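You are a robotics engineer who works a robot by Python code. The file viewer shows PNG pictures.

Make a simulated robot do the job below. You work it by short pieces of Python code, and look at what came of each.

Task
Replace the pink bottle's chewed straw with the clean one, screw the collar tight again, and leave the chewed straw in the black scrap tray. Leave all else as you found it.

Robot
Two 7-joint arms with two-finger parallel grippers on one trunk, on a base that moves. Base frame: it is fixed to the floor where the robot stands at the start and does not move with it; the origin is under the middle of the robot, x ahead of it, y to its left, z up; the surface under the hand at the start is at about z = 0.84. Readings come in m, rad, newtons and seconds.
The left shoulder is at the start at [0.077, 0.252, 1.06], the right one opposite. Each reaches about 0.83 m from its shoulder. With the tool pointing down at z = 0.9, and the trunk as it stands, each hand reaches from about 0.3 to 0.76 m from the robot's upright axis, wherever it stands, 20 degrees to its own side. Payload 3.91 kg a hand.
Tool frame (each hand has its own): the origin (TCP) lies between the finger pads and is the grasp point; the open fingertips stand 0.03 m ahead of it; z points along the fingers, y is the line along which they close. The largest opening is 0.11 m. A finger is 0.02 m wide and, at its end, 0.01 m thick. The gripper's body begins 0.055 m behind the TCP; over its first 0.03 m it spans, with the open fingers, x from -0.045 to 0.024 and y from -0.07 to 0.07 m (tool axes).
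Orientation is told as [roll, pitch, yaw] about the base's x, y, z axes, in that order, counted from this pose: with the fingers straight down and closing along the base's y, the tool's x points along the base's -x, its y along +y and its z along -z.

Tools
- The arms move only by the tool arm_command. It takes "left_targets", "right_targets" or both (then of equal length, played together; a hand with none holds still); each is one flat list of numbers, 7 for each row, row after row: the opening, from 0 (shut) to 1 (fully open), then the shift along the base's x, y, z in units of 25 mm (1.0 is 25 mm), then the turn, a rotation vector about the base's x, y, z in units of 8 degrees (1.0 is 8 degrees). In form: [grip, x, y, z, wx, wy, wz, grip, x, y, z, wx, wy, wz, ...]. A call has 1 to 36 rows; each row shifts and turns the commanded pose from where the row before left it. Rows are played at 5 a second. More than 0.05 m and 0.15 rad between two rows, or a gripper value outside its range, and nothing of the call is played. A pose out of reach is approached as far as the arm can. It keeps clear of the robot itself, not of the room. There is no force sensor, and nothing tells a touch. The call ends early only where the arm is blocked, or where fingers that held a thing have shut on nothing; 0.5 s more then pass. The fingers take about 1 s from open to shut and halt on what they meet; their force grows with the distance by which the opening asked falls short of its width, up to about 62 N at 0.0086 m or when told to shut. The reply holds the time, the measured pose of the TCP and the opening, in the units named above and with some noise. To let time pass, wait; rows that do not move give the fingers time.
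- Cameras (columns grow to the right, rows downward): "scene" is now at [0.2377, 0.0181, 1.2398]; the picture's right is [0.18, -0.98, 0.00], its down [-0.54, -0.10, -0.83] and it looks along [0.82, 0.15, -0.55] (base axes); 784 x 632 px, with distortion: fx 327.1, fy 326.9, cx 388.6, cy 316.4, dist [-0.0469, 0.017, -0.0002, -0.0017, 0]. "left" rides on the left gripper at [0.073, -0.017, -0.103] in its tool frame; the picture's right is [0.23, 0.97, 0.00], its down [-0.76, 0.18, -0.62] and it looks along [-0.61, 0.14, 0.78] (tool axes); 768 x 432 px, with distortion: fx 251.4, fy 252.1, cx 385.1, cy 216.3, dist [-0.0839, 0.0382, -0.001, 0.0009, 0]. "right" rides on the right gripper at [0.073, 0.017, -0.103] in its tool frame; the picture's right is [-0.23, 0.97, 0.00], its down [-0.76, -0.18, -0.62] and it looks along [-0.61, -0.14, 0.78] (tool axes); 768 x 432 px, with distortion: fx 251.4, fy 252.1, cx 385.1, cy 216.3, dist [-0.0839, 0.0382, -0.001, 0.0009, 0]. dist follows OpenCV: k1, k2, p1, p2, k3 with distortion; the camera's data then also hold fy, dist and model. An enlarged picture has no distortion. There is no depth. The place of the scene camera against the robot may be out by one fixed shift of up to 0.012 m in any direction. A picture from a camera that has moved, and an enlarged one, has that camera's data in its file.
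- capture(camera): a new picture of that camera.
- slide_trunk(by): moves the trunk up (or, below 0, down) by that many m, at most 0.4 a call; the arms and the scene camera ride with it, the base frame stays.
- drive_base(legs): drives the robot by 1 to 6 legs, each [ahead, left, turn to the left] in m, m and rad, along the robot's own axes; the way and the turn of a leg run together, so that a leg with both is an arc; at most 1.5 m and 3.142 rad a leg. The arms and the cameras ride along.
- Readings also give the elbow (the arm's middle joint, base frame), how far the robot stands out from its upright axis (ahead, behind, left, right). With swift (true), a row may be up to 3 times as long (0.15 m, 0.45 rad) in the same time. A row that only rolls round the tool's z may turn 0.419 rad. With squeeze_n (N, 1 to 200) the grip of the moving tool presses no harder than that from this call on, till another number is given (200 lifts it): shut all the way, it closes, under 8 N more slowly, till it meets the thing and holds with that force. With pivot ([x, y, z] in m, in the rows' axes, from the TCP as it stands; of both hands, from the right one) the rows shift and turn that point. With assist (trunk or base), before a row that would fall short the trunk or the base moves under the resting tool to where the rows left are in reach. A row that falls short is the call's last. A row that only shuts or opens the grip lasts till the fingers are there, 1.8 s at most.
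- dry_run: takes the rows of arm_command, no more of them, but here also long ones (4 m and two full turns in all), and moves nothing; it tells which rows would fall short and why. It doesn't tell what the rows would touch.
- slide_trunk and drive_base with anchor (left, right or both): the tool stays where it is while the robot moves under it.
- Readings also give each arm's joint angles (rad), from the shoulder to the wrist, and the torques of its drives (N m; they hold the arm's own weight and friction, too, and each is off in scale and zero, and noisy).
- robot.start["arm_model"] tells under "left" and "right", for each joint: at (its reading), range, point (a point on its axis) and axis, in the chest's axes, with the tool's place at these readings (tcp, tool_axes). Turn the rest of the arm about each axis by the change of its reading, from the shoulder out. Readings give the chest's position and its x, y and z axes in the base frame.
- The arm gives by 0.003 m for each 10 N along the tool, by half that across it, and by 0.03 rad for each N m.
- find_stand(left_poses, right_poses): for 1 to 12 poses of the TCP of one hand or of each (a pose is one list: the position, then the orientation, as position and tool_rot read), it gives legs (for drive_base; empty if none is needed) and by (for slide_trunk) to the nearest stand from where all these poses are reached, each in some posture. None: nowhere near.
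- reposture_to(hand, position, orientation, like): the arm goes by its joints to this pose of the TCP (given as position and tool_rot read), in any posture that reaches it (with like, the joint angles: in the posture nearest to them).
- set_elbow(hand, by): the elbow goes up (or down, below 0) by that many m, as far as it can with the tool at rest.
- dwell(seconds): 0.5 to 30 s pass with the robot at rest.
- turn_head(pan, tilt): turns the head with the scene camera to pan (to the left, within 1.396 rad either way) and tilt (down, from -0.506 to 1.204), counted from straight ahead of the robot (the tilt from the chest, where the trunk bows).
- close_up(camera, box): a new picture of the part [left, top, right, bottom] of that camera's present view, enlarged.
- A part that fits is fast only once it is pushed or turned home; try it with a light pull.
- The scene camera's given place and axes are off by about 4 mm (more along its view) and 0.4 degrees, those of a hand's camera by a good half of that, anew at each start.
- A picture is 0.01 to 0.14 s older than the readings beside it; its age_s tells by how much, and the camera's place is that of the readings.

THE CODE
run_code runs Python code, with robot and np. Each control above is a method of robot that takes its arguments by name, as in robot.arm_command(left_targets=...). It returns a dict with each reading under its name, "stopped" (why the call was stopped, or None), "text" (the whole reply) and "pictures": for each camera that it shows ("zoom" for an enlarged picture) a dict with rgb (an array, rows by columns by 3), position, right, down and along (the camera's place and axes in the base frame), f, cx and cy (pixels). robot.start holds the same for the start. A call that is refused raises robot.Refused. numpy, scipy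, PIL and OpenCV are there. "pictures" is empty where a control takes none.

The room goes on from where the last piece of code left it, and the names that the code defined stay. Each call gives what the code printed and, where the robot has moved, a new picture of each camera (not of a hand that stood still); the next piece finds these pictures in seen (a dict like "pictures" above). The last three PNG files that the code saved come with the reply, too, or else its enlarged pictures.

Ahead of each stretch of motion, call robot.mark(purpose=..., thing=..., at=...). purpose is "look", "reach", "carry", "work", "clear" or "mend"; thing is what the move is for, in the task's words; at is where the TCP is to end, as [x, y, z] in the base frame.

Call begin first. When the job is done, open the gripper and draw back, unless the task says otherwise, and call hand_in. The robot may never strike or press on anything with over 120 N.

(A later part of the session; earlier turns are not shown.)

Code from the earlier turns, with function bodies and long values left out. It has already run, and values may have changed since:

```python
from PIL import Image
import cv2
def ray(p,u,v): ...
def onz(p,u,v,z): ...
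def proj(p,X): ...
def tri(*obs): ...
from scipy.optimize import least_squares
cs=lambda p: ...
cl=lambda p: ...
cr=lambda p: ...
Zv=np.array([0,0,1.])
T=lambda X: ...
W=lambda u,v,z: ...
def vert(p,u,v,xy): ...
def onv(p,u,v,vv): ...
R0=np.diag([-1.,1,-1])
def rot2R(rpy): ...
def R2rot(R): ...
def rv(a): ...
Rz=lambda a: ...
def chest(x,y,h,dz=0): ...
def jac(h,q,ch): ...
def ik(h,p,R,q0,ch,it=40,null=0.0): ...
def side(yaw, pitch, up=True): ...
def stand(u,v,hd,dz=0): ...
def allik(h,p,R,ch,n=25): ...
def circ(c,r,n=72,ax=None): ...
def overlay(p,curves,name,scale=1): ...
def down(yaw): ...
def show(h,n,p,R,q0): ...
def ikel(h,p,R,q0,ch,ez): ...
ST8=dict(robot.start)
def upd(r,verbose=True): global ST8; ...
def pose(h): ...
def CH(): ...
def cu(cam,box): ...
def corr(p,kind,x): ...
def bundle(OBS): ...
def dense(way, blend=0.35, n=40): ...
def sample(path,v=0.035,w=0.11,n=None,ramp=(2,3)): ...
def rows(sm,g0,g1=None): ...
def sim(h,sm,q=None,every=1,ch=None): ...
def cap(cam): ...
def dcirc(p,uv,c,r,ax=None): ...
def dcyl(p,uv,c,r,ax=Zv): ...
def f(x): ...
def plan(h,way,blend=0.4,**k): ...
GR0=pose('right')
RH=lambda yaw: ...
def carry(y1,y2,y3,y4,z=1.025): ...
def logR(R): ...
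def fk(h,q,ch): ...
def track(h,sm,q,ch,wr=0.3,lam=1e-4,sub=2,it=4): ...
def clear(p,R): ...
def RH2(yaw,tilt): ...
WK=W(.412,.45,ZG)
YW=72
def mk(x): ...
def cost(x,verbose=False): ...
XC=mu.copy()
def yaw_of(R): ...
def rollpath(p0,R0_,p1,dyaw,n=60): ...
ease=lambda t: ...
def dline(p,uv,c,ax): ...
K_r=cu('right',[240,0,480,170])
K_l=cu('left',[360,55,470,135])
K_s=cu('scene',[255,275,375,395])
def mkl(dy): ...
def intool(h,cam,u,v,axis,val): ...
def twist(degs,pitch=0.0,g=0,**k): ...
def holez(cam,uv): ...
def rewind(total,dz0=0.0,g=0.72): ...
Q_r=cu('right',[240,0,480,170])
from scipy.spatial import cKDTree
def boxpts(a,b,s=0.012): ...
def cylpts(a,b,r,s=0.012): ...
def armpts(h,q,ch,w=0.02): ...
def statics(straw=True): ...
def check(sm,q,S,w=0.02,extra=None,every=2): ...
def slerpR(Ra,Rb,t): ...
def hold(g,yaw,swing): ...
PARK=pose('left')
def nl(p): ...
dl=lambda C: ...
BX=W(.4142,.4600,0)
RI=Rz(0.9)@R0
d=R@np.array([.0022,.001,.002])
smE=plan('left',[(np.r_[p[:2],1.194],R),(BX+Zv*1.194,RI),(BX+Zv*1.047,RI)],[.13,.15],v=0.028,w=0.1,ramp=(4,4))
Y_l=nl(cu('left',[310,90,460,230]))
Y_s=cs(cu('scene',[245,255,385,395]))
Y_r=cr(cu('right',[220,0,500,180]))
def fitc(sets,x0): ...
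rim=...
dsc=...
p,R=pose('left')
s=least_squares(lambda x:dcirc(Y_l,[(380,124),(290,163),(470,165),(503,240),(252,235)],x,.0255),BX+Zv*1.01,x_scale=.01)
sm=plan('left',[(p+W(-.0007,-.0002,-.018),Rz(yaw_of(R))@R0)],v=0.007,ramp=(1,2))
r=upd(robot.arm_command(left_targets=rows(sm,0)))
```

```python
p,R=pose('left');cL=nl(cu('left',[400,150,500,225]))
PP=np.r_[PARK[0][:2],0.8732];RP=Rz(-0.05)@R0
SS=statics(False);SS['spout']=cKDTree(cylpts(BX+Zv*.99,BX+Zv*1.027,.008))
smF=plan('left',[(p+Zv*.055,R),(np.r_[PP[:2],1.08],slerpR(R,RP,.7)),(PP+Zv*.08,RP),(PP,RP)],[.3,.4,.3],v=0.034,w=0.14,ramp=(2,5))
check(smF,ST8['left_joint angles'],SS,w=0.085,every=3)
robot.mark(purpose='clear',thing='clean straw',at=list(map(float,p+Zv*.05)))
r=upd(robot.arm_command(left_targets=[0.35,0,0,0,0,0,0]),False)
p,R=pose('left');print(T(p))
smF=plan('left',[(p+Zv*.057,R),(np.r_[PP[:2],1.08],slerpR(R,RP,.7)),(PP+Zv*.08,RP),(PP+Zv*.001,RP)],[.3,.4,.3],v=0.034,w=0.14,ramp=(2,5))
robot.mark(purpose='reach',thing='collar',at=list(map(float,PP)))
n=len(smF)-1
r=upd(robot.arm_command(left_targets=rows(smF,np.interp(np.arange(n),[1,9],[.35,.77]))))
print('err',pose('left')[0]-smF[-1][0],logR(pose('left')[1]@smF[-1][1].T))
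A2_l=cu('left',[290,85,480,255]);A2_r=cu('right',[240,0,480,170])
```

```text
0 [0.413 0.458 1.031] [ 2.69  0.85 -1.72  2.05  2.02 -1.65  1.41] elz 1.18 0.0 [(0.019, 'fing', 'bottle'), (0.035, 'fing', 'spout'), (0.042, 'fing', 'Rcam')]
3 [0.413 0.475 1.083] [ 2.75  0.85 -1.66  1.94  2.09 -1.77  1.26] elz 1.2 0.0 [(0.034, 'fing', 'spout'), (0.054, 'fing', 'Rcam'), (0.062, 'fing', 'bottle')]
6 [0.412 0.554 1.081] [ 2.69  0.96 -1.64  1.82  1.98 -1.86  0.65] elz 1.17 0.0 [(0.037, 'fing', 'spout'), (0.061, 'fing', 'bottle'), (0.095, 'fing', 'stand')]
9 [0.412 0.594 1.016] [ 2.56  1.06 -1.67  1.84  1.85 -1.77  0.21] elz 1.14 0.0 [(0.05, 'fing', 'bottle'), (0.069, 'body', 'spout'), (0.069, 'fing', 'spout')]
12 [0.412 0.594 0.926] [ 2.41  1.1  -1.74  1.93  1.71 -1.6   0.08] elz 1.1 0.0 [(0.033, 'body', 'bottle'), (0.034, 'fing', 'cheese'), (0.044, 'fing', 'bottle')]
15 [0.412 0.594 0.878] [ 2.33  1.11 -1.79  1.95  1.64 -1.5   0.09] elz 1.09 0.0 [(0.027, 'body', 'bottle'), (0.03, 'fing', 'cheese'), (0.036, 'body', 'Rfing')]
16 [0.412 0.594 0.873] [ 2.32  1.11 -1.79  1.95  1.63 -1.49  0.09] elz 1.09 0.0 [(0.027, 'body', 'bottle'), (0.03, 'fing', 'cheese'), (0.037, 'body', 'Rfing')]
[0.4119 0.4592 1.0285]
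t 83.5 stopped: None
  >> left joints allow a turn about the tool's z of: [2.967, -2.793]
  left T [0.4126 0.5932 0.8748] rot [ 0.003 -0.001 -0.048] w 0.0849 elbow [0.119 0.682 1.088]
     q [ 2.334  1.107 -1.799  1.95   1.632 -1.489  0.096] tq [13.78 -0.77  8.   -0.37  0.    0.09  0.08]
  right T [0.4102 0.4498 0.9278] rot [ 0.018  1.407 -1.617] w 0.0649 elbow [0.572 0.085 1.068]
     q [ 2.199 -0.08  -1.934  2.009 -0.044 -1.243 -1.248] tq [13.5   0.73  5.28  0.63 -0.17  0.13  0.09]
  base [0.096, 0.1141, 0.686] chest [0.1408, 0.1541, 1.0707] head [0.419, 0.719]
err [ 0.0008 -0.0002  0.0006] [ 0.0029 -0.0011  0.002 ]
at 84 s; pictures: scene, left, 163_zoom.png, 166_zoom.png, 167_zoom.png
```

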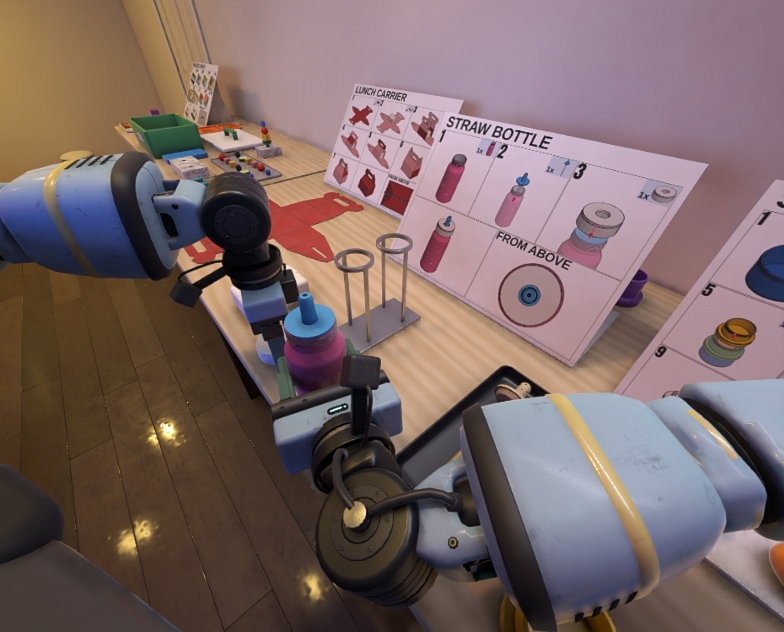

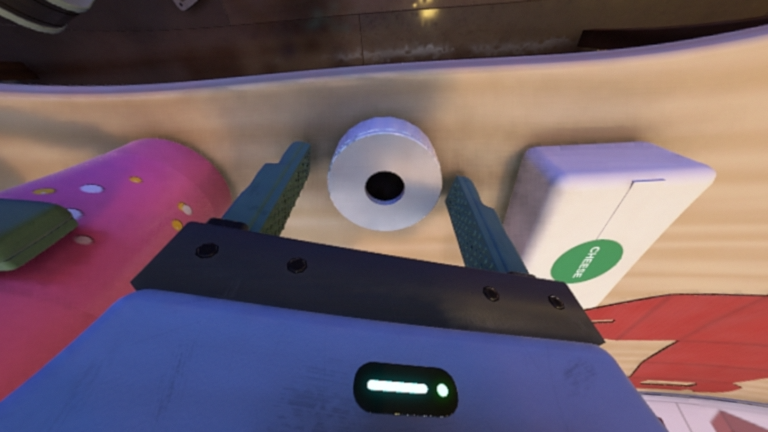

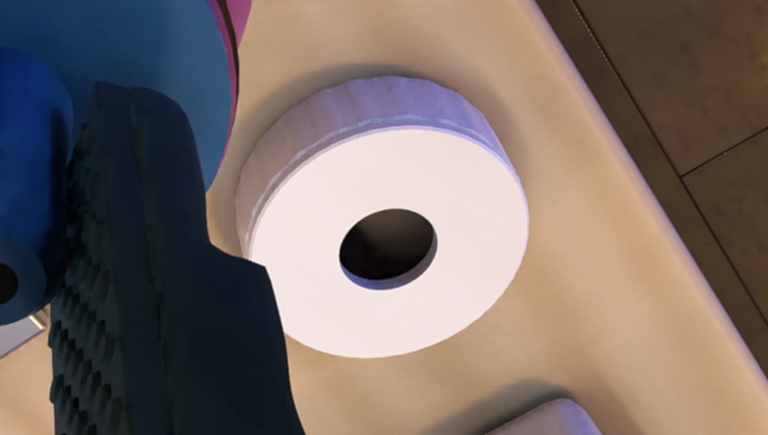

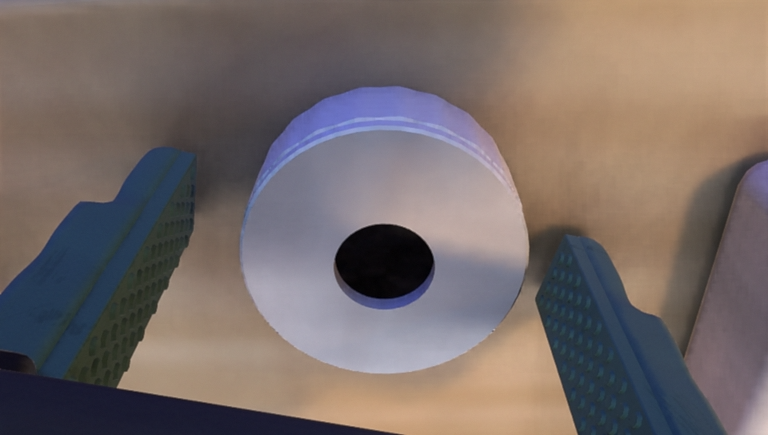

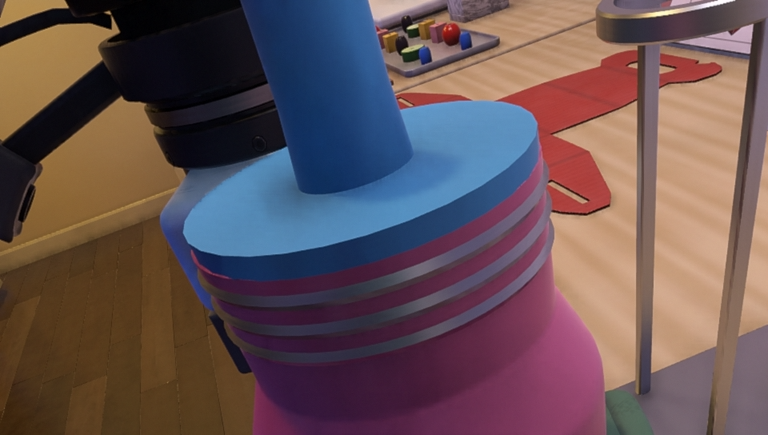

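```python
p,R=pose('left');d=R@np.array([0.0,.0012,.0012])
r=upd(robot.arm_command(left_targets=[0.66,*map(float,d/0.025),0,0,0, 0,0,0,0,0,0,0],squeeze_n=35))
assert r['stopped'] is None and 0.058<r['left_gripper_width']<0.065
B2_l=cu('left',[290,85,480,255])
p,R=pose('left');y=yaw_of(R);YB=2.28;BX=W(.4138,.4595,0)
dn=lambda a:Rz(a)@R0
smG=plan('left',[(np.r_[p[:2],0.97],dn(y)),(np.r_[p[:2],1.088],dn(y+.55)),(BX+Zv*1.088,dn(YB-.3)),(BX+Zv*1.036,dn(YB))],[.3,.25,.25],v=0.032,w=0.145,ramp=(3,5))
check(smG,ST8['left_joint angles'],SS,w=0.062,extra=cylpts([0,0,.01],[0,0,.033],.0315),every=3)
robot.mark(purpose='carry',thing='collar',at=list(map(float,BX+Zv*1.017)))
r=upd(robot.arm_command(left_targets=rows(smG,0)))
print('err',pose('left')[0]-smG[-1][0],logR(pose('left')[1]@smG[-1][1].T))
C2_l=cu('left',[290,85,480,255]);C2_r=cu('right',[220,0,500,180]);C2_s=cu('scene',[245,255,385,395])
```

```text
t 85.1 stopped: None
  >> left joints allow a turn about the tool's z of: [2.967, -2.793]
  left T [0.4125 0.5948 0.8749] rot [-0.001 -0.001 -0.055] w 0.0616 elbow [0.117 0.682 1.087]
     q [ 2.33   1.107 -1.798  1.943  1.634 -1.491  0.082] tq [13.74 -0.8   7.99 -0.46 -0.03  0.01  0.11]
  right T [0.4102 0.4498 0.9278] rot [ 0.018  1.407 -1.617] w 0.0649 elbow [0.572 0.085 1.068]
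     q [ 2.199 -0.08  -1.934  2.009 -0.044 -1.243 -1.248] tq [13.19  0.59  6.01  0.48 -0.13  0.2   0.05]
  base [0.096, 0.1141, 0.686] chest [0.1408, 0.1541, 1.0707] head [0.419, 0.719]
0 [0.412 0.595 0.875] [ 2.33  1.11 -1.8   1.94  1.63 -1.49  0.08] elz 1.09 0.0 [(0.027, 'body', 'bottle'), (0.037, 'body', 'Rfing'), (0.04, 'fing', 'cheese')]
3 [0.412 0.595 0.921] [ 2.41  1.1  -1.75  1.93  1.71 -1.58  0.07] elz 1.1 0.0 [(0.032, 'body', 'bottle'), (0.041, 'fing', 'cheese'), (0.051, 'body', 'stand')]
6 [0.412 0.595 1.012] [ 2.56  1.06 -1.68  1.84  1.84 -1.76  0.25] elz 1.13 0.0 [(0.06, 'fing', 'bottle'), (0.069, 'body', 'spout'), (0.069, 'held', 'stand')]
9 [0.413 0.586 1.081] [ 2.69  0.99 -1.66  1.75  1.94 -1.88  0.67] elz 1.17 0.0 [(0.076, 'fing', 'spout'), (0.08, 'fing', 'bottle'), (0.087, 'held', 'stand')]
12 [0.413 0.552 1.088] [ 2.74  0.95 -1.69  1.8   2.01 -1.85  1.18] elz 1.18 0.0 [(0.057, 'fing', 'spout'), (0.06, 'held', 'spout'), (0.072, 'held', 'bottle')]
15 [0.413 0.514 1.088] [ 2.79  0.9  -1.72  1.87  2.07 -1.79  1.69] elz 1.2 0.0 [(0.032, 'held', 'spout'), (0.044, 'fing', 'spout'), (0.064, 'held', 'bottle')]
18 [0.414 0.477 1.087] [ 2.84  0.84 -1.76  1.92  2.12 -1.73  2.19] elz 1.21 0.0 [(0.027, 'held', 'spout'), (0.038, 'fing', 'spout'), (0.063, 'held', 'bottle')]
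21 [0.414 0.46  1.06 ] [ 2.85  0.82 -1.83  2.    2.11 -1.63  2.58] elz 1.22 0.0 [(0.001, 'held', 'spout'), (0.025, 'fing', 'spout'), (0.036, 'held', 'bottle')]
24 [0.414 0.46  1.036] [ 2.83  0.83 -1.87  2.04  2.08 -1.57  2.73] elz 1.21 0.0 [(0.001, 'held', 'spout'), (0.012, 'held', 'bottle'), (0.016, 'fing', 'bottle')]
t 90.3 stopped: None
  >> left joints allow a turn about the tool's z of: [5.934, -0.175]
  left T [0.4154 0.4598 1.0342] rot [-0.001  0.002  2.286] w 0.0615 elbow [0.17  0.648 1.19 ]
     q [ 2.71   0.843 -1.728  2.039  2.032 -1.648  2.78 ] tq [13.63 -1.71  6.79 -3.03 -0.08  0.15  0.12]
  right T [0.4102 0.4498 0.9278] rot [ 0.018  1.407 -1.617] w 0.0649 elbow [0.572 0.085 1.068]
     q [ 2.201 -0.08  -1.932  2.011 -0.042 -1.241 -1.25 ] tq [13.38  0.41  5.76  0.51 -0.16  0.06  0.01]
  base [0.096, 0.1141, 0.686] chest [0.14, 0.1545, 1.0698] head [0.419, 0.719]
err [ 0.0014  0.0007 -0.0018] [-0.0009 -0.0021  0.006 ]
at 90 s; pictures: scene, left, 172_zoom.png, 173_zoom.png, 174_zoom.png
```

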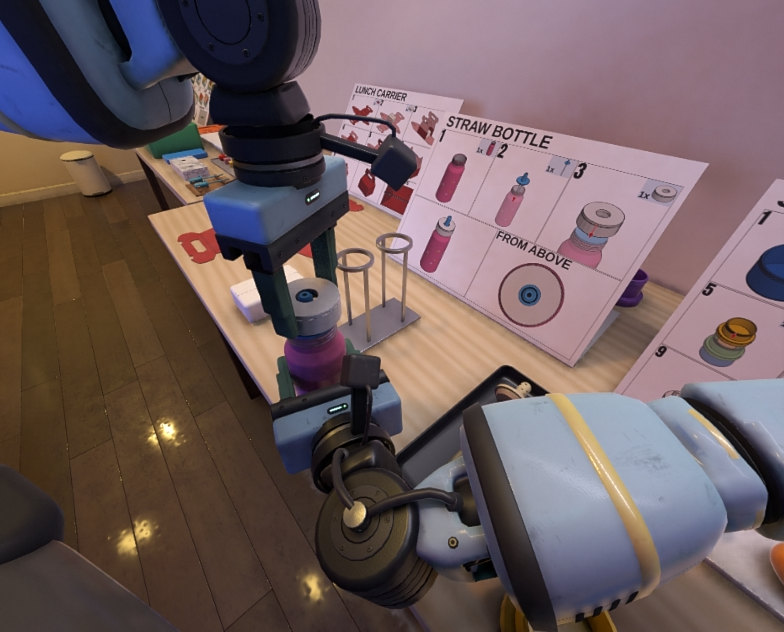

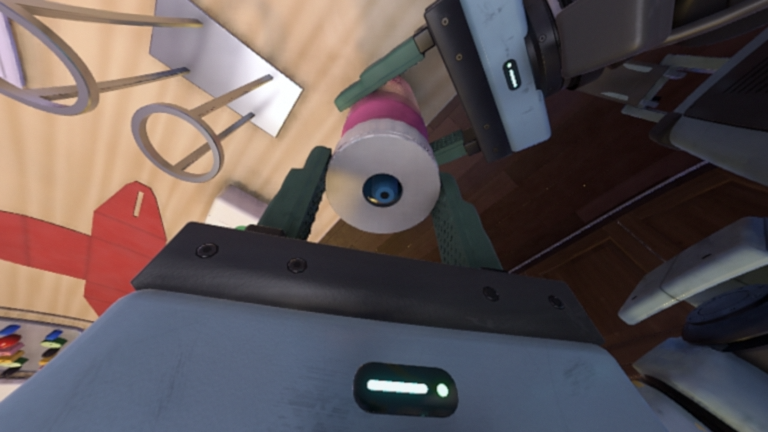

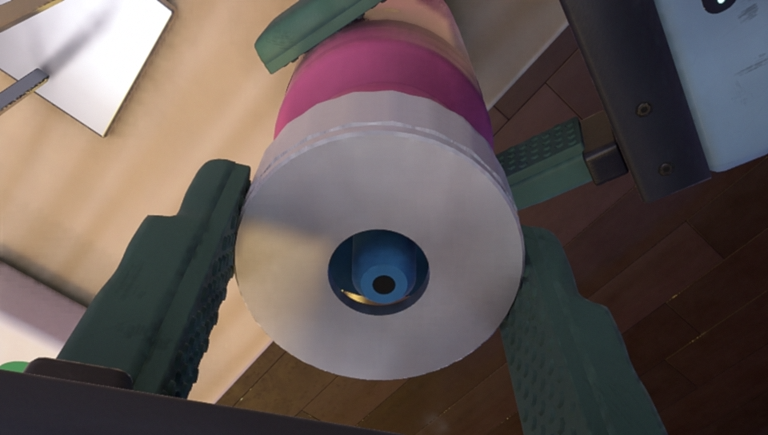

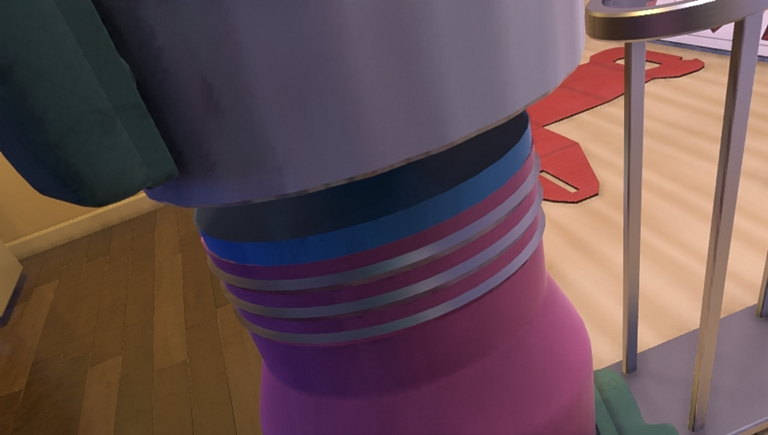

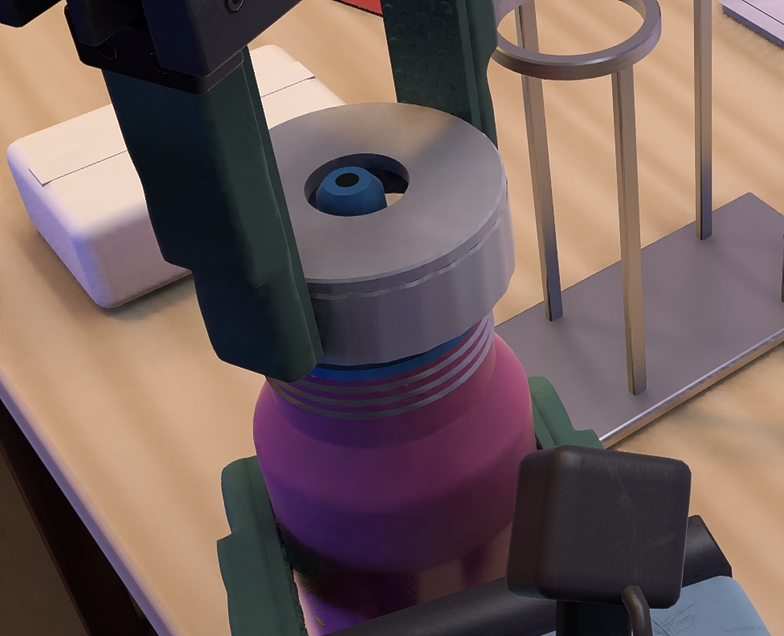

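```python
a,b=nl(C2_l),cs(C2_s)
hole=tri((a,378.5,271),(b,357,184.3))[0];tip=tri((a,384,285),(b,346.5,180))[0]
print(T(hole),T(tip),T(tip-hole))
# same reading on the tight collar before (should be centred)
h0=tri((cl(K_l),362,240),(cs(K_s),354,203))[0];t0=tri((cl(K_l),372.5,281.5),(cs(K_s),331,87))[0];print(T(t0-h0))
s=least_squares(lambda x:dcirc(cr(C2_r),[(146,192),(200,208),(300,195),(400,167),(500,122),(560,85),(582,50)],x,.0312),BX+Zv*1.0,x_scale=.01);print(T(s.x),s.fun.round(1))
s=least_squares(lambda x:dcirc(cr(A2_r),[(183,231),(230,256),(330,246),(430,212),(510,165),(538,125),(480,100),(420,107),(250,162)],x,.0255),BX+Zv*1.0,x_scale=.01);print('disc',T(s.x),s.fun.round(1))
s=least_squares(lambda x:dcirc(cr(Q_r),[(184,228),(230,252),(330,243),(430,209),(510,162),(535,124),(480,99),(420,106),(250,161)],x,.0255),BX+Zv*1.0,x_scale=.01);print('old disc',T(s.x),s.fun.round(1))
```

```text
[0.4158 0.4563 1.0269] [0.4138 0.457  1.0289] [-0.002   0.0007  0.0019]
[-0.0001  0.0001  0.027 ]
[0.4142 0.4586 1.0013] [-0.2  0.2  0.5  1.1 -1.5 -0.4  0.4]
disc [0.4121 0.4579 0.9953] [-0.8 -0.3  1.4  0.6 -0.6 -0.1  0.2 -1.   2.7]
old disc [0.4128 0.4591 0.9953] [-0.7 -1.2  1.7  1.1  0.1 -0.8  0.6 -0.6  2.9]
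at 90 s; pictures: none, as the robot has not moved
```

```python
p,R=pose('left');Rt=dn(yaw_of(R))
sm=plan('left',[(p+W(-.0014,.0011,-.005),Rt),(p+W(-.0014,.0011,-.0177),Rt)],.3,v=0.006,ramp=(1,2))
r=upd(robot.arm_command(left_targets=rows(sm,0)))
D2_r=cu('right',[240,0,480,170])
print('down by',p[2]-pose('left')[0][2])
if r['stopped'] is None and p[2]-pose('left')[0][2]>0.014:
    robot.mark(purpose='work',thing='collar',at=list(map(float,BX+Zv*1.009)))
    r=twist([-6,-12,-16,-12,-6],pitch=0.004);TOT=52
    E2_r=cu('right',[240,0,480,170])
```

```text
t 91.6 stopped: None
  >> left joints allow a turn about the tool's z of: [5.934, -0.175]
  left T [0.4127 0.4604 1.0175] rot [-0.003  0.002  2.284] w 0.0615 elbow [0.171 0.653 1.179]
     q [ 2.683  0.86  -1.74   2.07   1.997 -1.62   2.789] tq [12.04 -2.55  6.4  -2.42 -0.01  0.07  0.15]
  right T [0.4098 0.4502 0.9281] rot [ 0.018  1.408 -1.617] w 0.0649 elbow [0.572 0.085 1.068]
     q [ 2.201 -0.08  -1.932  2.009 -0.044 -1.241 -1.25 ] tq [13.28  1.13  5.67  0.47 -0.25 -0.15  0.01]
  base [0.096, 0.1141, 0.686] chest [0.14, 0.1543, 1.0699] head [0.419, 0.719]
down by 0.016699999999999937
t 92.9 stopped: None
  >> left joints allow a turn about the tool's z of: [4.887, -1.222]
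  left T [0.4143 0.4602 1.0179] rot [-0.001  0.001  1.376] w 0.0615 elbow [0.174 0.655 1.167]
     q [ 2.615  0.866 -1.66   2.07   1.974 -1.662  1.901] tq [12.17 -1.91  6.56 -2.41  0.35 -0.07  0.02]
  right T [0.4098 0.4502 0.928 ] rot [ 0.02   1.406 -1.617] w 0.0649 elbow [0.573 0.086 1.07 ]
     q [ 2.201 -0.082 -1.932  2.011 -0.044 -1.244 -1.25 ] tq [13.45  1.07  5.69  0.94 -0.04 -0.08  0.06]
  base [0.096, 0.1141, 0.686] chest [0.14, 0.1544, 1.0696] head [0.419, 0.719]
at 93 s; pictures: scene, left, 177_zoom.png, 179_zoom.png
```

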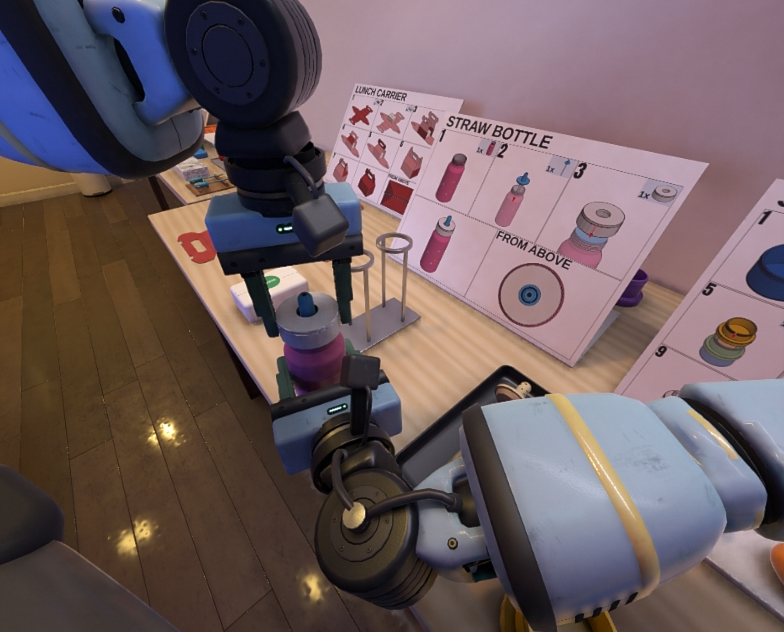

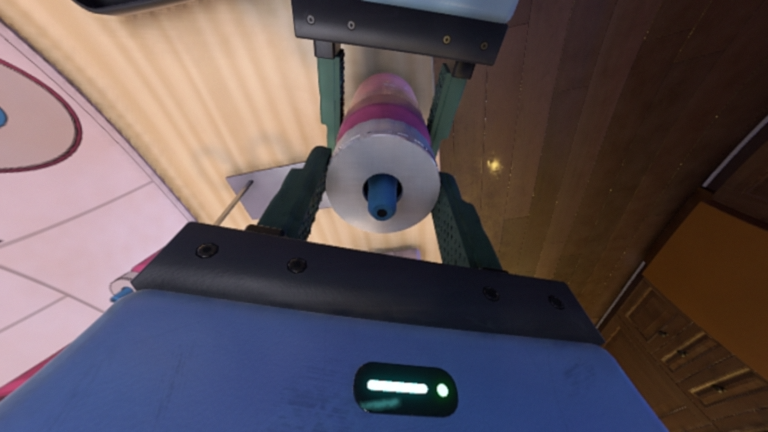

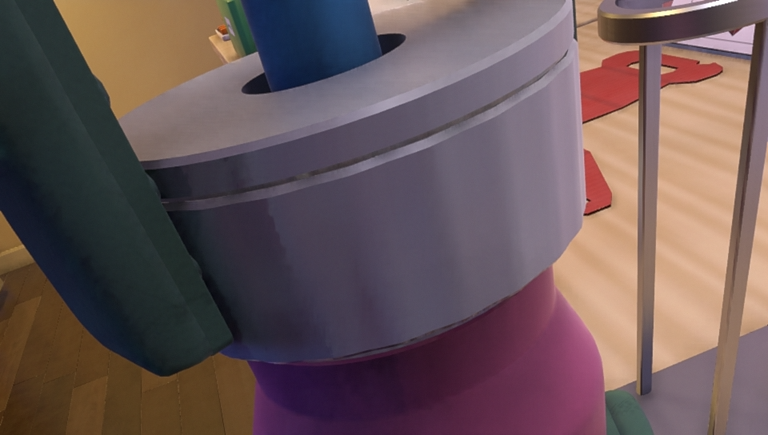

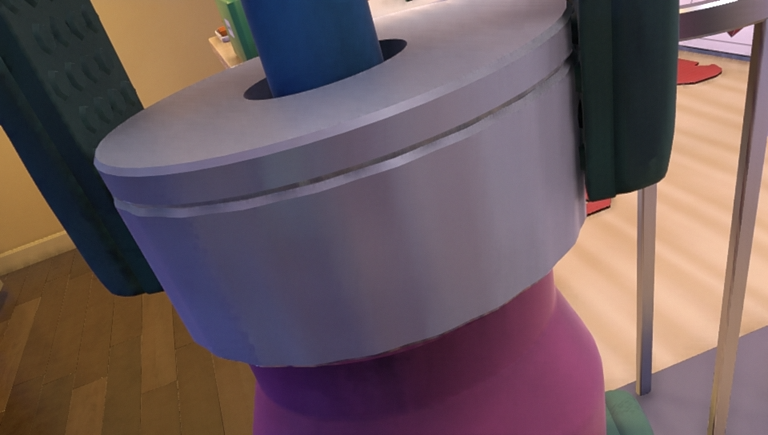

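```python
def stroke(total):
    s=np.sign(total);n=int(np.ceil((abs(total)-48)/23));return [s*a for a in [8,16]+[(abs(total)-48)/n]*n+[16,8]]
r=twist(stroke(-272),pitch=0.004);TOT+=272
F2_r=cu('right',[240,0,480,170])
assert r['stopped'] is None and r['left_joint torques'][6]>-0.4
r=rewind(322)
assert r['stopped'] is None
r=twist(stroke(-322),pitch=0.004);TOT+=322
G2_r=cu('right',[240,0,480,170]);print(TOT)
```

```text
t 96.1 stopped: None
  >> left joints allow a turn about the tool's z of: [0.175, -5.934]
  left T [0.4131 0.4599 1.0132] rot [-0.001  0.     2.912] w 0.0615 elbow [0.196 0.659 1.115]
     q [ 2.337  0.852 -1.335  2.077  1.881 -1.838 -2.777] tq [13.97 -1.03  7.5  -1.9   0.08  0.06  0.01]
  right T [0.4099 0.4502 0.9281] rot [ 0.015  1.406 -1.623] w 0.0649 elbow [0.57  0.085 1.072]
     q [ 2.201 -0.082 -1.932  2.011 -0.044 -1.244 -1.25 ] tq [13.43  0.66  5.35  0.43 -0.21 -0.02 -0.04]
  base [0.0961, 0.1141, 0.686] chest [0.14, 0.1545, 1.0698] head [0.419, 0.719]
t 101.3 stopped: None
  >> left joints allow a turn about the tool's z of: [5.76, -0.349]
  left T [0.4131 0.4603 1.0137] rot [-0.003 -0.001  2.249] w 0.0619 elbow [0.168 0.647 1.183]
     q [ 2.705  0.857 -1.775  2.077  1.998 -1.599  2.747] tq [13.43 -2.9   6.99 -2.79  0.17  0.03  0.12]
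  right T [0.4098 0.4502 0.9281] rot [ 0.018  1.405 -1.618] w 0.0649 elbow [0.57  0.085 1.066]
     q [ 2.201 -0.08  -1.932  2.011 -0.042 -1.243 -1.25 ] tq [13.35  1.24  5.83  0.65 -0.1   0.01  0.04]
  base [0.096, 0.1141, 0.686] chest [0.14, 0.1545, 1.0698] head [0.419, 0.719]
t 104.9 stopped: None
  >> left joints allow a turn about the tool's z of: [0.175, -5.934]
  left T [0.4126 0.4598 1.0117] rot [-0.001 -0.002  2.909] w 0.0619 elbow [0.196 0.662 1.109]
     q [ 2.309  0.852 -1.312  2.08   1.868 -1.85  -2.775] tq [12.22 -0.58  5.93 -1.62  0.01 -0.08  0.  ]
  right T [0.4098 0.4503 0.9281] rot [ 0.015  1.404 -1.62 ] w 0.0649 elbow [0.569 0.085 1.07 ]
     q [ 2.201 -0.082 -1.932  2.009 -0.042 -1.244 -1.25 ] tq [13.63  0.53  5.74  0.51 -0.13 -0.12 -0.02]
  base [0.0961, 0.1142, 0.686] chest [0.1399, 0.1543, 1.0699] head [0.419, 0.719]
646
at 105 s; pictures: scene, left, 182_zoom.png, 185_zoom.png
```

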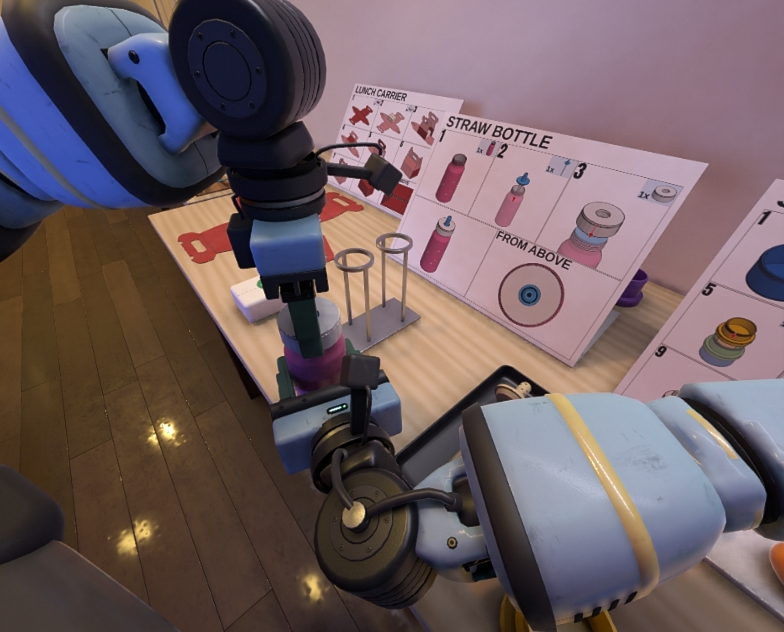

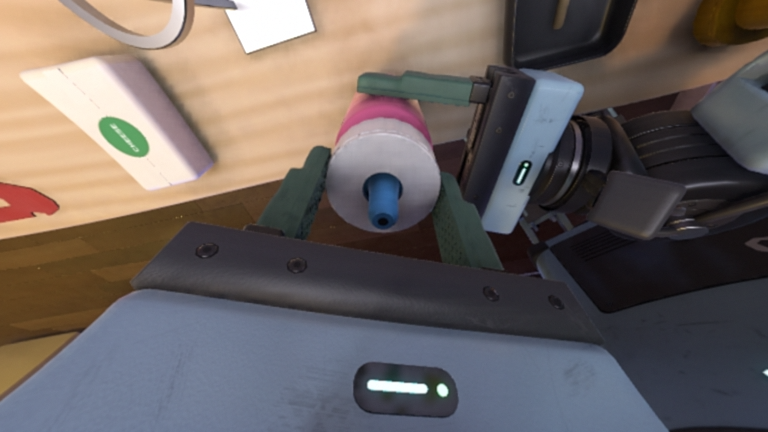

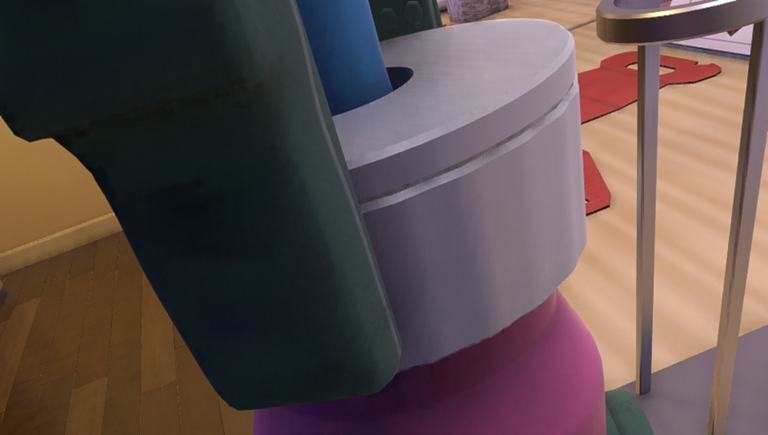

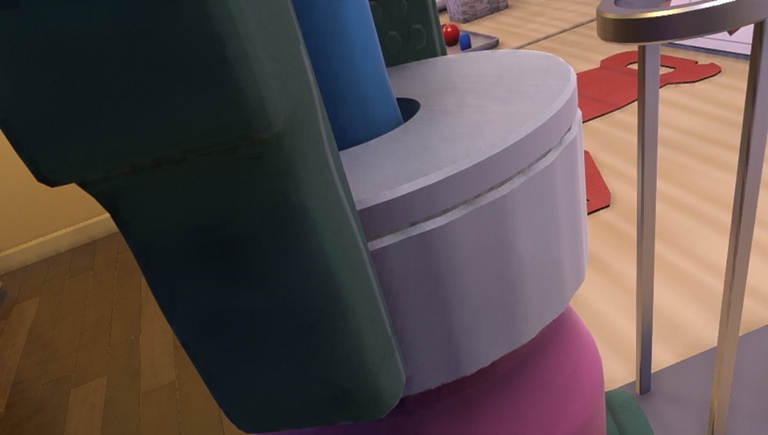

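```python
r=rewind(140)
assert r['stopped'] is None
yA=yaw_of(pose('left')[1]);cmd=0
def wrap(a): return (a+np.pi)%(2*np.pi)-np.pi
for degs in ([-8,-16,-18,-14,-9,-6,-4],[-3,-3],[-3,-3],[-3,-3]):
    r=twist(degs,pitch=0.002);cmd+=sum(degs)
    print('cmd',cmd,'meas',np.degrees(wrap(yaw_of(pose('left')[1])-yA)),'tq',r['left_joint torques'][6])
    if r['stopped'] or r['left_joint torques'][6]<-0.45: break
H2_r=cu('right',[240,0,480,170])
```

```text
t 108.5 stopped: None
  >> left joints allow a turn about the tool's z of: [2.618, -3.491]
  left T [0.4135 0.46   1.0085] rot [ 0.001 -0.002 -0.925] w 0.0618 elbow [0.184 0.658 1.14 ]
     q [ 2.473  0.869 -1.517  2.084  1.916 -1.731 -0.365] tq [13.95 -1.5   7.18 -2.1   0.09 -0.01  0.11]
  right T [0.4096 0.4502 0.9281] rot [ 0.014  1.406 -1.62 ] w 0.0649 elbow [0.572 0.085 1.071]
     q [ 2.201 -0.08  -1.932  2.009 -0.042 -1.241 -1.25 ] tq [13.55  1.75  5.93  0.35 -0.23 -0.09 -0.03]
  base [0.096, 0.1141, 0.686] chest [0.14, 0.1544, 1.0702] head [0.419, 0.719]
t 111.0 stopped: None
  >> left joints allow a turn about the tool's z of: [1.396, -4.712]
  left T [0.412  0.4593 1.0081] rot [ 0.003  0.002 -2.23 ] w 0.0618 elbow [0.191 0.663 1.12 ]
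     q [ 2.365  0.862 -1.388  2.087  1.881 -1.799 -1.642] tq [16.24 -0.67  8.91 -1.75  0.43  0.13  0.01]
  right T [0.4097 0.4501 0.9281] rot [ 0.023  1.407 -1.616] w 0.0649 elbow [0.572 0.087 1.07 ]
     q [ 2.199 -0.082 -1.932  2.011 -0.044 -1.248 -1.25 ] tq [13.21  1.17  5.41 -0.18 -0.1  -0.09  0.05]
  base [0.0961, 0.1142, 0.686] chest [0.1401, 0.1547, 1.0701] head [0.419, 0.719]
cmd -75 meas -74.77145063157246 tq 0.01
t 111.9 stopped: None
  >> left joints allow a turn about the tool's z of: [1.222, -4.887]
  left T [0.4146 0.4594 1.0086] rot [ 0.     0.001 -2.326] w 0.0618 elbow [0.191 0.66  1.121]
     q [ 2.377  0.86  -1.401  2.082  1.887 -1.796 -1.744] tq [16.38 -1.31  8.45 -1.57  0.47 -0.31 -0.38]
  right T [0.41   0.4502 0.9283] rot [ 0.003  1.406 -1.644] w 0.0649 elbow [0.571 0.085 1.07 ]
     q [ 2.199 -0.087 -1.929  2.009 -0.037 -1.262 -1.25 ] tq [12.72  1.48  5.83  0.56 -0.2   0.11 -0.09]
  base [0.096, 0.1141, 0.686] chest [0.1401, 0.1548, 1.0696] head [0.419, 0.719]
cmd -81 meas -80.27150168934917 tq -0.38
t 112.5 stopped: None
  >> left joints allow a turn about the tool's z of: [1.047, -5.061]
  left T [0.4149 0.4591 1.0087] rot [ 0.003  0.003 -2.412] w 0.0618 elbow [0.193 0.66  1.119]
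     q [ 2.367  0.86  -1.388  2.084  1.881 -1.799 -1.824] tq [15.86 -1.63  9.31 -1.34  0.65 -0.27 -0.9 ]
  right T [0.411  0.4495 0.928 ] rot [ 0.033  1.407 -1.634] w 0.0649 elbow [0.568 0.09  1.067]
     q [ 2.199 -0.094 -1.929  2.007 -0.03  -1.283 -1.253] tq [12.41  0.62  5.46  0.34 -0.07  0.66 -0.11]
  base [0.096, 0.1141, 0.686] chest [0.1401, 0.1547, 1.0696] head [0.419, 0.719]
cmd -87 meas -85.19945439026333 tq -0.9
at 112 s; pictures: scene, left, 191_zoom.png
```

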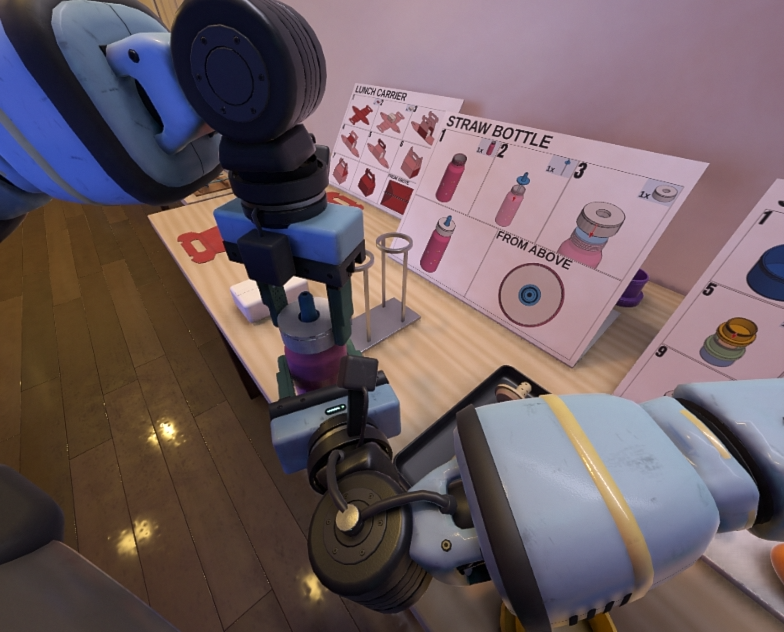

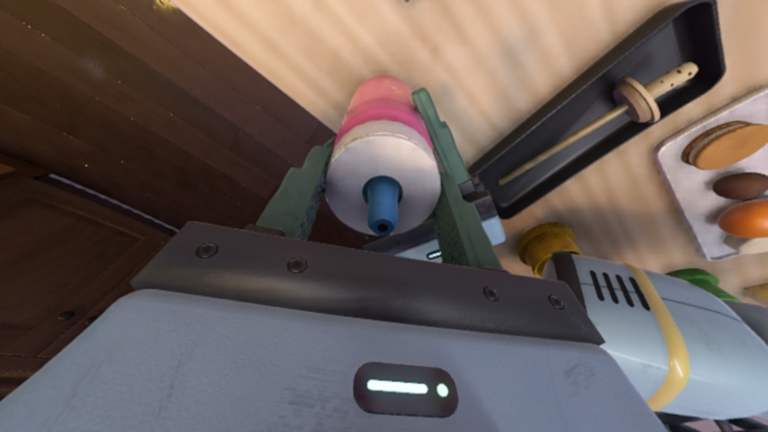

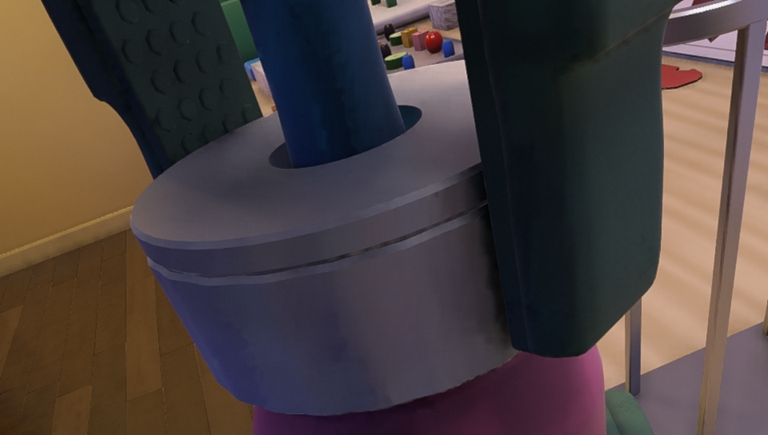

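```python
I2_l=cu('left',[290,85,480,255])
robot.mark(purpose='clear',thing='collar',at=list(map(float,W(.40,.52,1.15))))
r=upd(robot.arm_command(left_targets=[0.8,0,0,0,0,0,0]))
I2_r=cu('right',[240,0,480,170])
g1=cv2.cvtColor(K_r['rgb'],cv2.COLOR_RGB2GRAY);e=cv2.Canny(cv2.GaussianBlur(g1,(3,3),0),25,60)
im=I2_r['rgb'].copy();im[e>0]=(0,255,0);Image.fromarray(im).resize((1536,870),Image.BICUBIC).save('o1.png');Image.fromarray(I2_r['rgb']).save('o2.png')
```

```text
t 113.7 stopped: None
  >> left joints allow a turn about the tool's z of: [1.047, -5.061]
  left T [0.4135 0.4595 1.0091] rot [ 0.    -0.002 -2.449] w 0.0877 elbow [0.195 0.659 1.117]
     q [ 2.365  0.857 -1.382  2.079  1.885 -1.806 -1.862] tq [13.83 -0.14  6.95 -2.27 -0.05  0.11  0.07]
  right T [0.4107 0.4505 0.9278] rot [ 0.014  1.405 -1.621] w 0.0649 elbow [0.571 0.084 1.07 ]
     q [ 2.201 -0.08  -1.93   2.011 -0.04  -1.243 -1.25 ] tq [13.81  1.18  5.6   0.58 -0.12  0.03  0.03]
  base [0.096, 0.1141, 0.686] chest [0.14, 0.1545, 1.0696] head [0.419, 0.719]
at 114 s; pictures: scene, left, o1.png, o2.png
```

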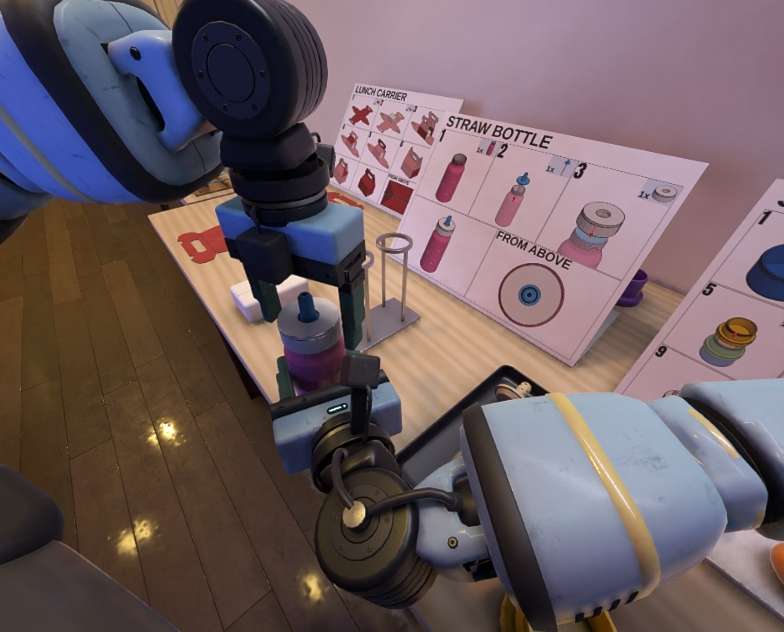

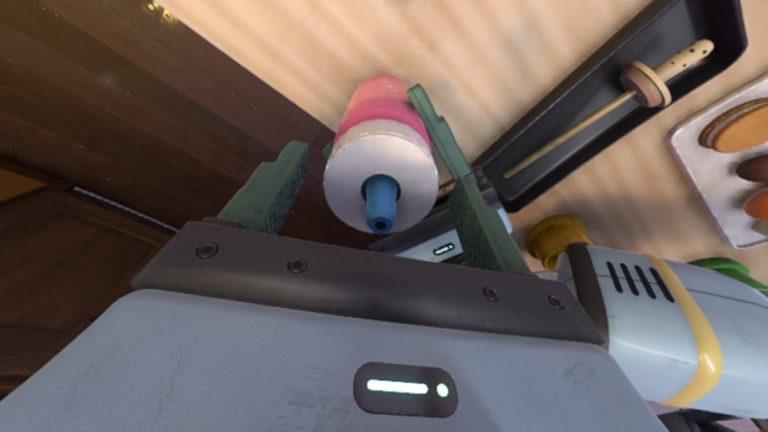

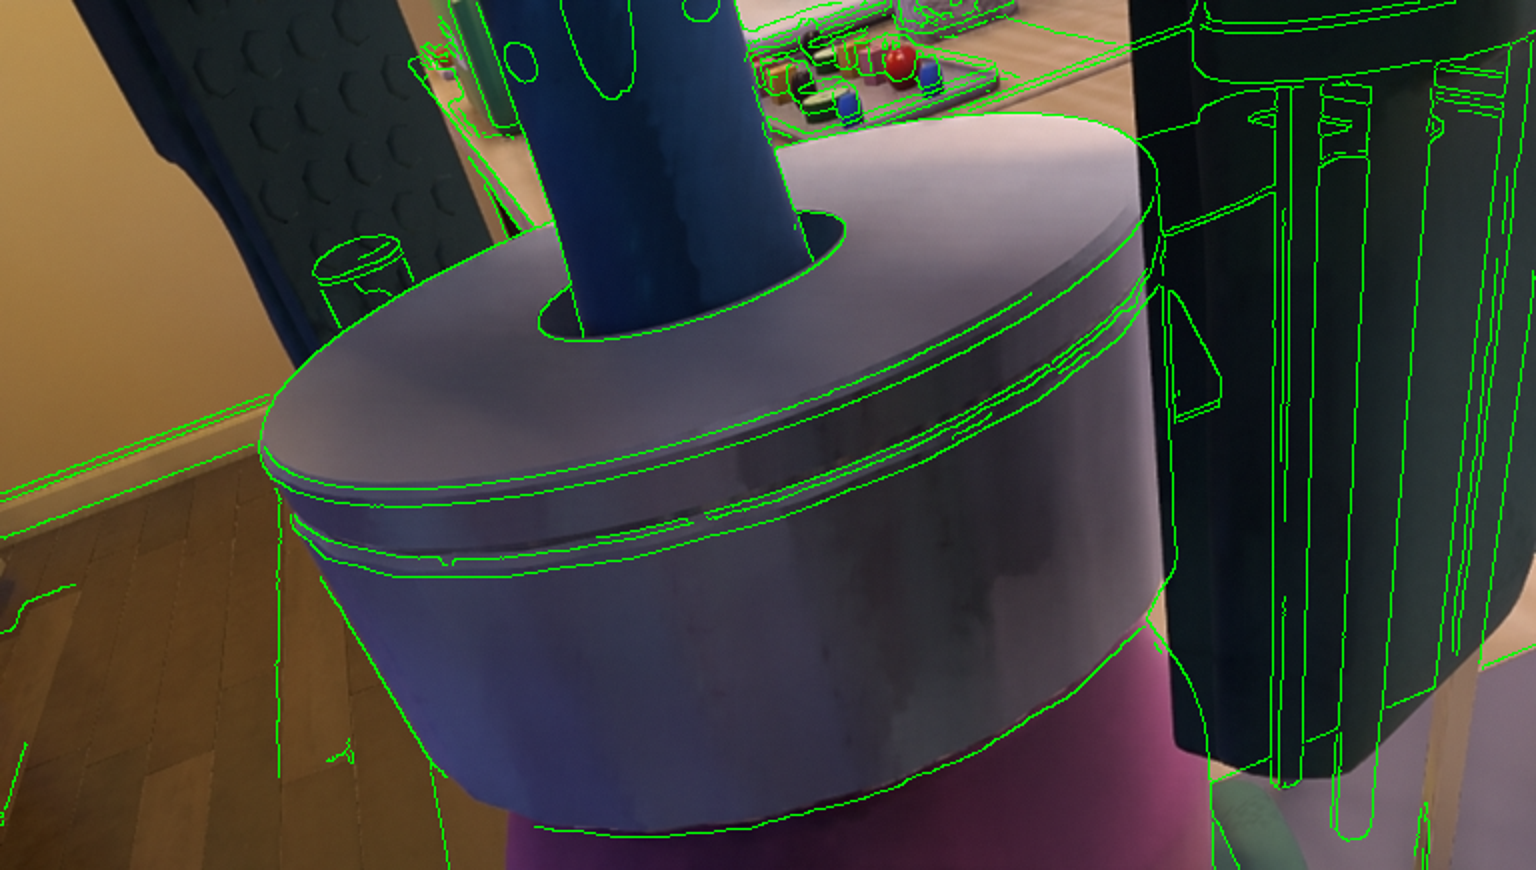

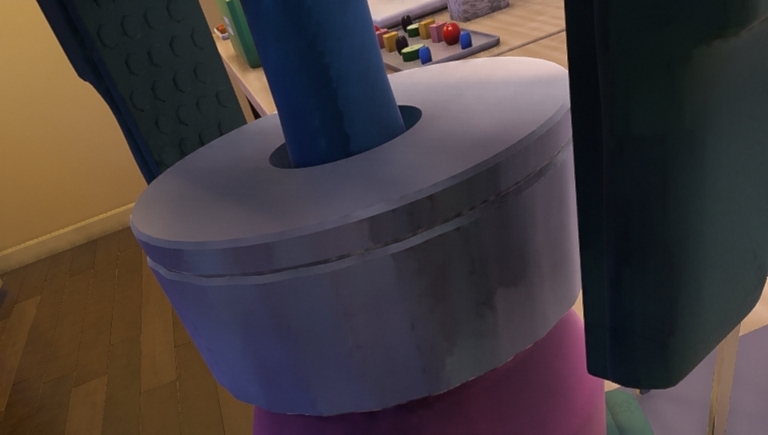

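```python
ch=CH();qn=np.array(ST8['right_joint angles'])
XR=XC.copy()
def back(XR): return [(WK+[0,0,.07],RH(YW))]+[(W(*r_[:3]),RH2(r_[3],r_[4])) for r_ in XR[::-1]]+[(GR0[0]+W(-.002,-.002,.018),RH(14))]
smR=sample(dense([pose('right')]+back(XR),0.5),v=0.042,w=0.135,ramp=(2,4));print(len(smR)-1)
for lam,it in ((1e-4,6),(4e-3,4),(4e-3,20)):
    Q,E,EL=track('right',smR,qn,ch,lam=lam,it=it,sub=2);print(Q.min(0).round(2),Q.max(0).round(2),Q[-1].round(2),EL[:,2].min())
for i in range(0,len(smR),2): print(i,T(smR[i][0]).round(3),Q[i].round(2),T(EL[i]).round(2),np.round(clear(*smR[i]),3))
print(robot.dry_run(right_targets=rows(smR,0)[:36*7])['text'])
```

```text
34
[ 2.2  -0.08 -2.57  1.11 -1.68 -1.24 -2.35] [ 2.97  2.27 -1.62  2.48  0.74 -0.22  0.41] [ 2.58  1.3  -2.49  1.11 -1.68 -0.23  0.41] 0.9985840183541782
[ 2.2  -0.08 -2.48  1.15 -1.53 -1.24 -2.26] [ 2.86  2.27 -1.59  2.48  0.66 -0.16  0.18] [ 2.46  1.34 -2.28  1.15 -1.53 -0.16  0.18] 1.0111143961784448
[ 2.2  -0.08 -2.54  1.12 -1.68 -1.24 -2.28] [ 2.92  2.27 -1.59  2.48  0.68 -0.21  0.41] [ 2.57  1.3  -2.47  1.12 -1.68 -0.22  0.41] 1.008861585044912
0 [0.411 0.45  0.928] [ 2.2  -0.08 -1.93  2.01 -0.04 -1.24 -1.25] [0.57 0.08 1.07] [ 0.228 -0.023]
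2 [0.412 0.449 0.969] [ 2.28 -0.06 -1.85  2.04  0.07 -1.23 -1.29] [0.57 0.08 1.1 ] [0.248 0.019]
4 [0.467 0.402 1.008] [ 2.38  0.16 -1.82  2.18  0.14 -1.18 -1.31] [0.6  0.01 1.13] [0.223 0.058]
6 [0.528 0.348 1.027] [ 2.43  0.41 -1.84  2.28  0.15 -1.07 -1.34] [ 0.62 -0.07  1.14] [0.18  0.076]
8 [0.586 0.29  1.039] [ 2.48  0.67 -1.89  2.33  0.15 -0.91 -1.38] [ 0.62 -0.16  1.14] [0.136 0.088]
10 [0.634 0.222 1.043] [ 2.52  0.93 -1.94  2.37  0.13 -0.75 -1.45] [ 0.59 -0.24  1.13] [0.096 0.067]
12 [0.666 0.145 1.037] [ 2.54  1.21 -2.01  2.41  0.08 -0.58 -1.53] [ 0.55 -0.32  1.1 ] [0.065 0.06 ]
14 [0.683 0.063 1.028] [ 2.6   1.51 -2.08  2.44  0.15 -0.42 -1.71] [ 0.48 -0.38  1.07] [0.045 0.051]
16 [ 0.687 -0.02   1.023] [ 2.5   1.8  -1.95  2.47  0.46 -0.34 -2.09] [ 0.4  -0.42  1.03] [0.037 0.046]
18 [ 0.684 -0.104  1.024] [ 2.32  2.05 -1.74  2.48  0.63 -0.28 -2.26] [ 0.32 -0.44  1.03] [0.039 0.046]
20 [ 0.687 -0.187  1.034] [ 2.27  2.21 -1.64  2.45  0.68 -0.32 -2.27] [ 0.26 -0.44  1.03] [0.042 0.057]
22 [ 0.7   -0.264  1.053] [ 2.33  2.27 -1.59  2.4   0.64 -0.49 -2.22] [ 0.24 -0.43  1.02] [0.048 0.076]
24 [ 0.753 -0.324  1.063] [ 2.44  2.15 -1.66  2.2   0.49 -0.61 -2.14] [ 0.29 -0.44  1.01] [0.071 0.085]
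26 [ 0.834 -0.338  1.052] [ 2.56  1.95 -1.84  1.92  0.32 -0.49 -2.02] [ 0.36 -0.43  1.01] [0.057 0.074]
28 [ 0.914 -0.34   1.028] [ 2.78  1.74 -2.19  1.6  -0.02 -0.33 -1.66] [ 0.42 -0.41  1.03] [0.061 0.049]
30 [ 0.973 -0.334  0.972] [ 2.74  1.45 -2.54  1.3  -0.79 -0.37 -0.58] [ 0.49 -0.38  1.07] [0.055 0.041]
32 [ 0.994 -0.302  0.952] [ 2.56  1.35 -2.41  1.17 -1.29 -0.23 -0.03] [ 0.52 -0.36  1.08] [0.032 0.034]
34 [ 1.    -0.289  0.946] [ 2.57  1.3  -2.47  1.12 -1.68 -0.22  0.41] [ 0.53 -0.35  1.08] [0.022 0.034]
every row is in reach
at 114 s; pictures: scene
```

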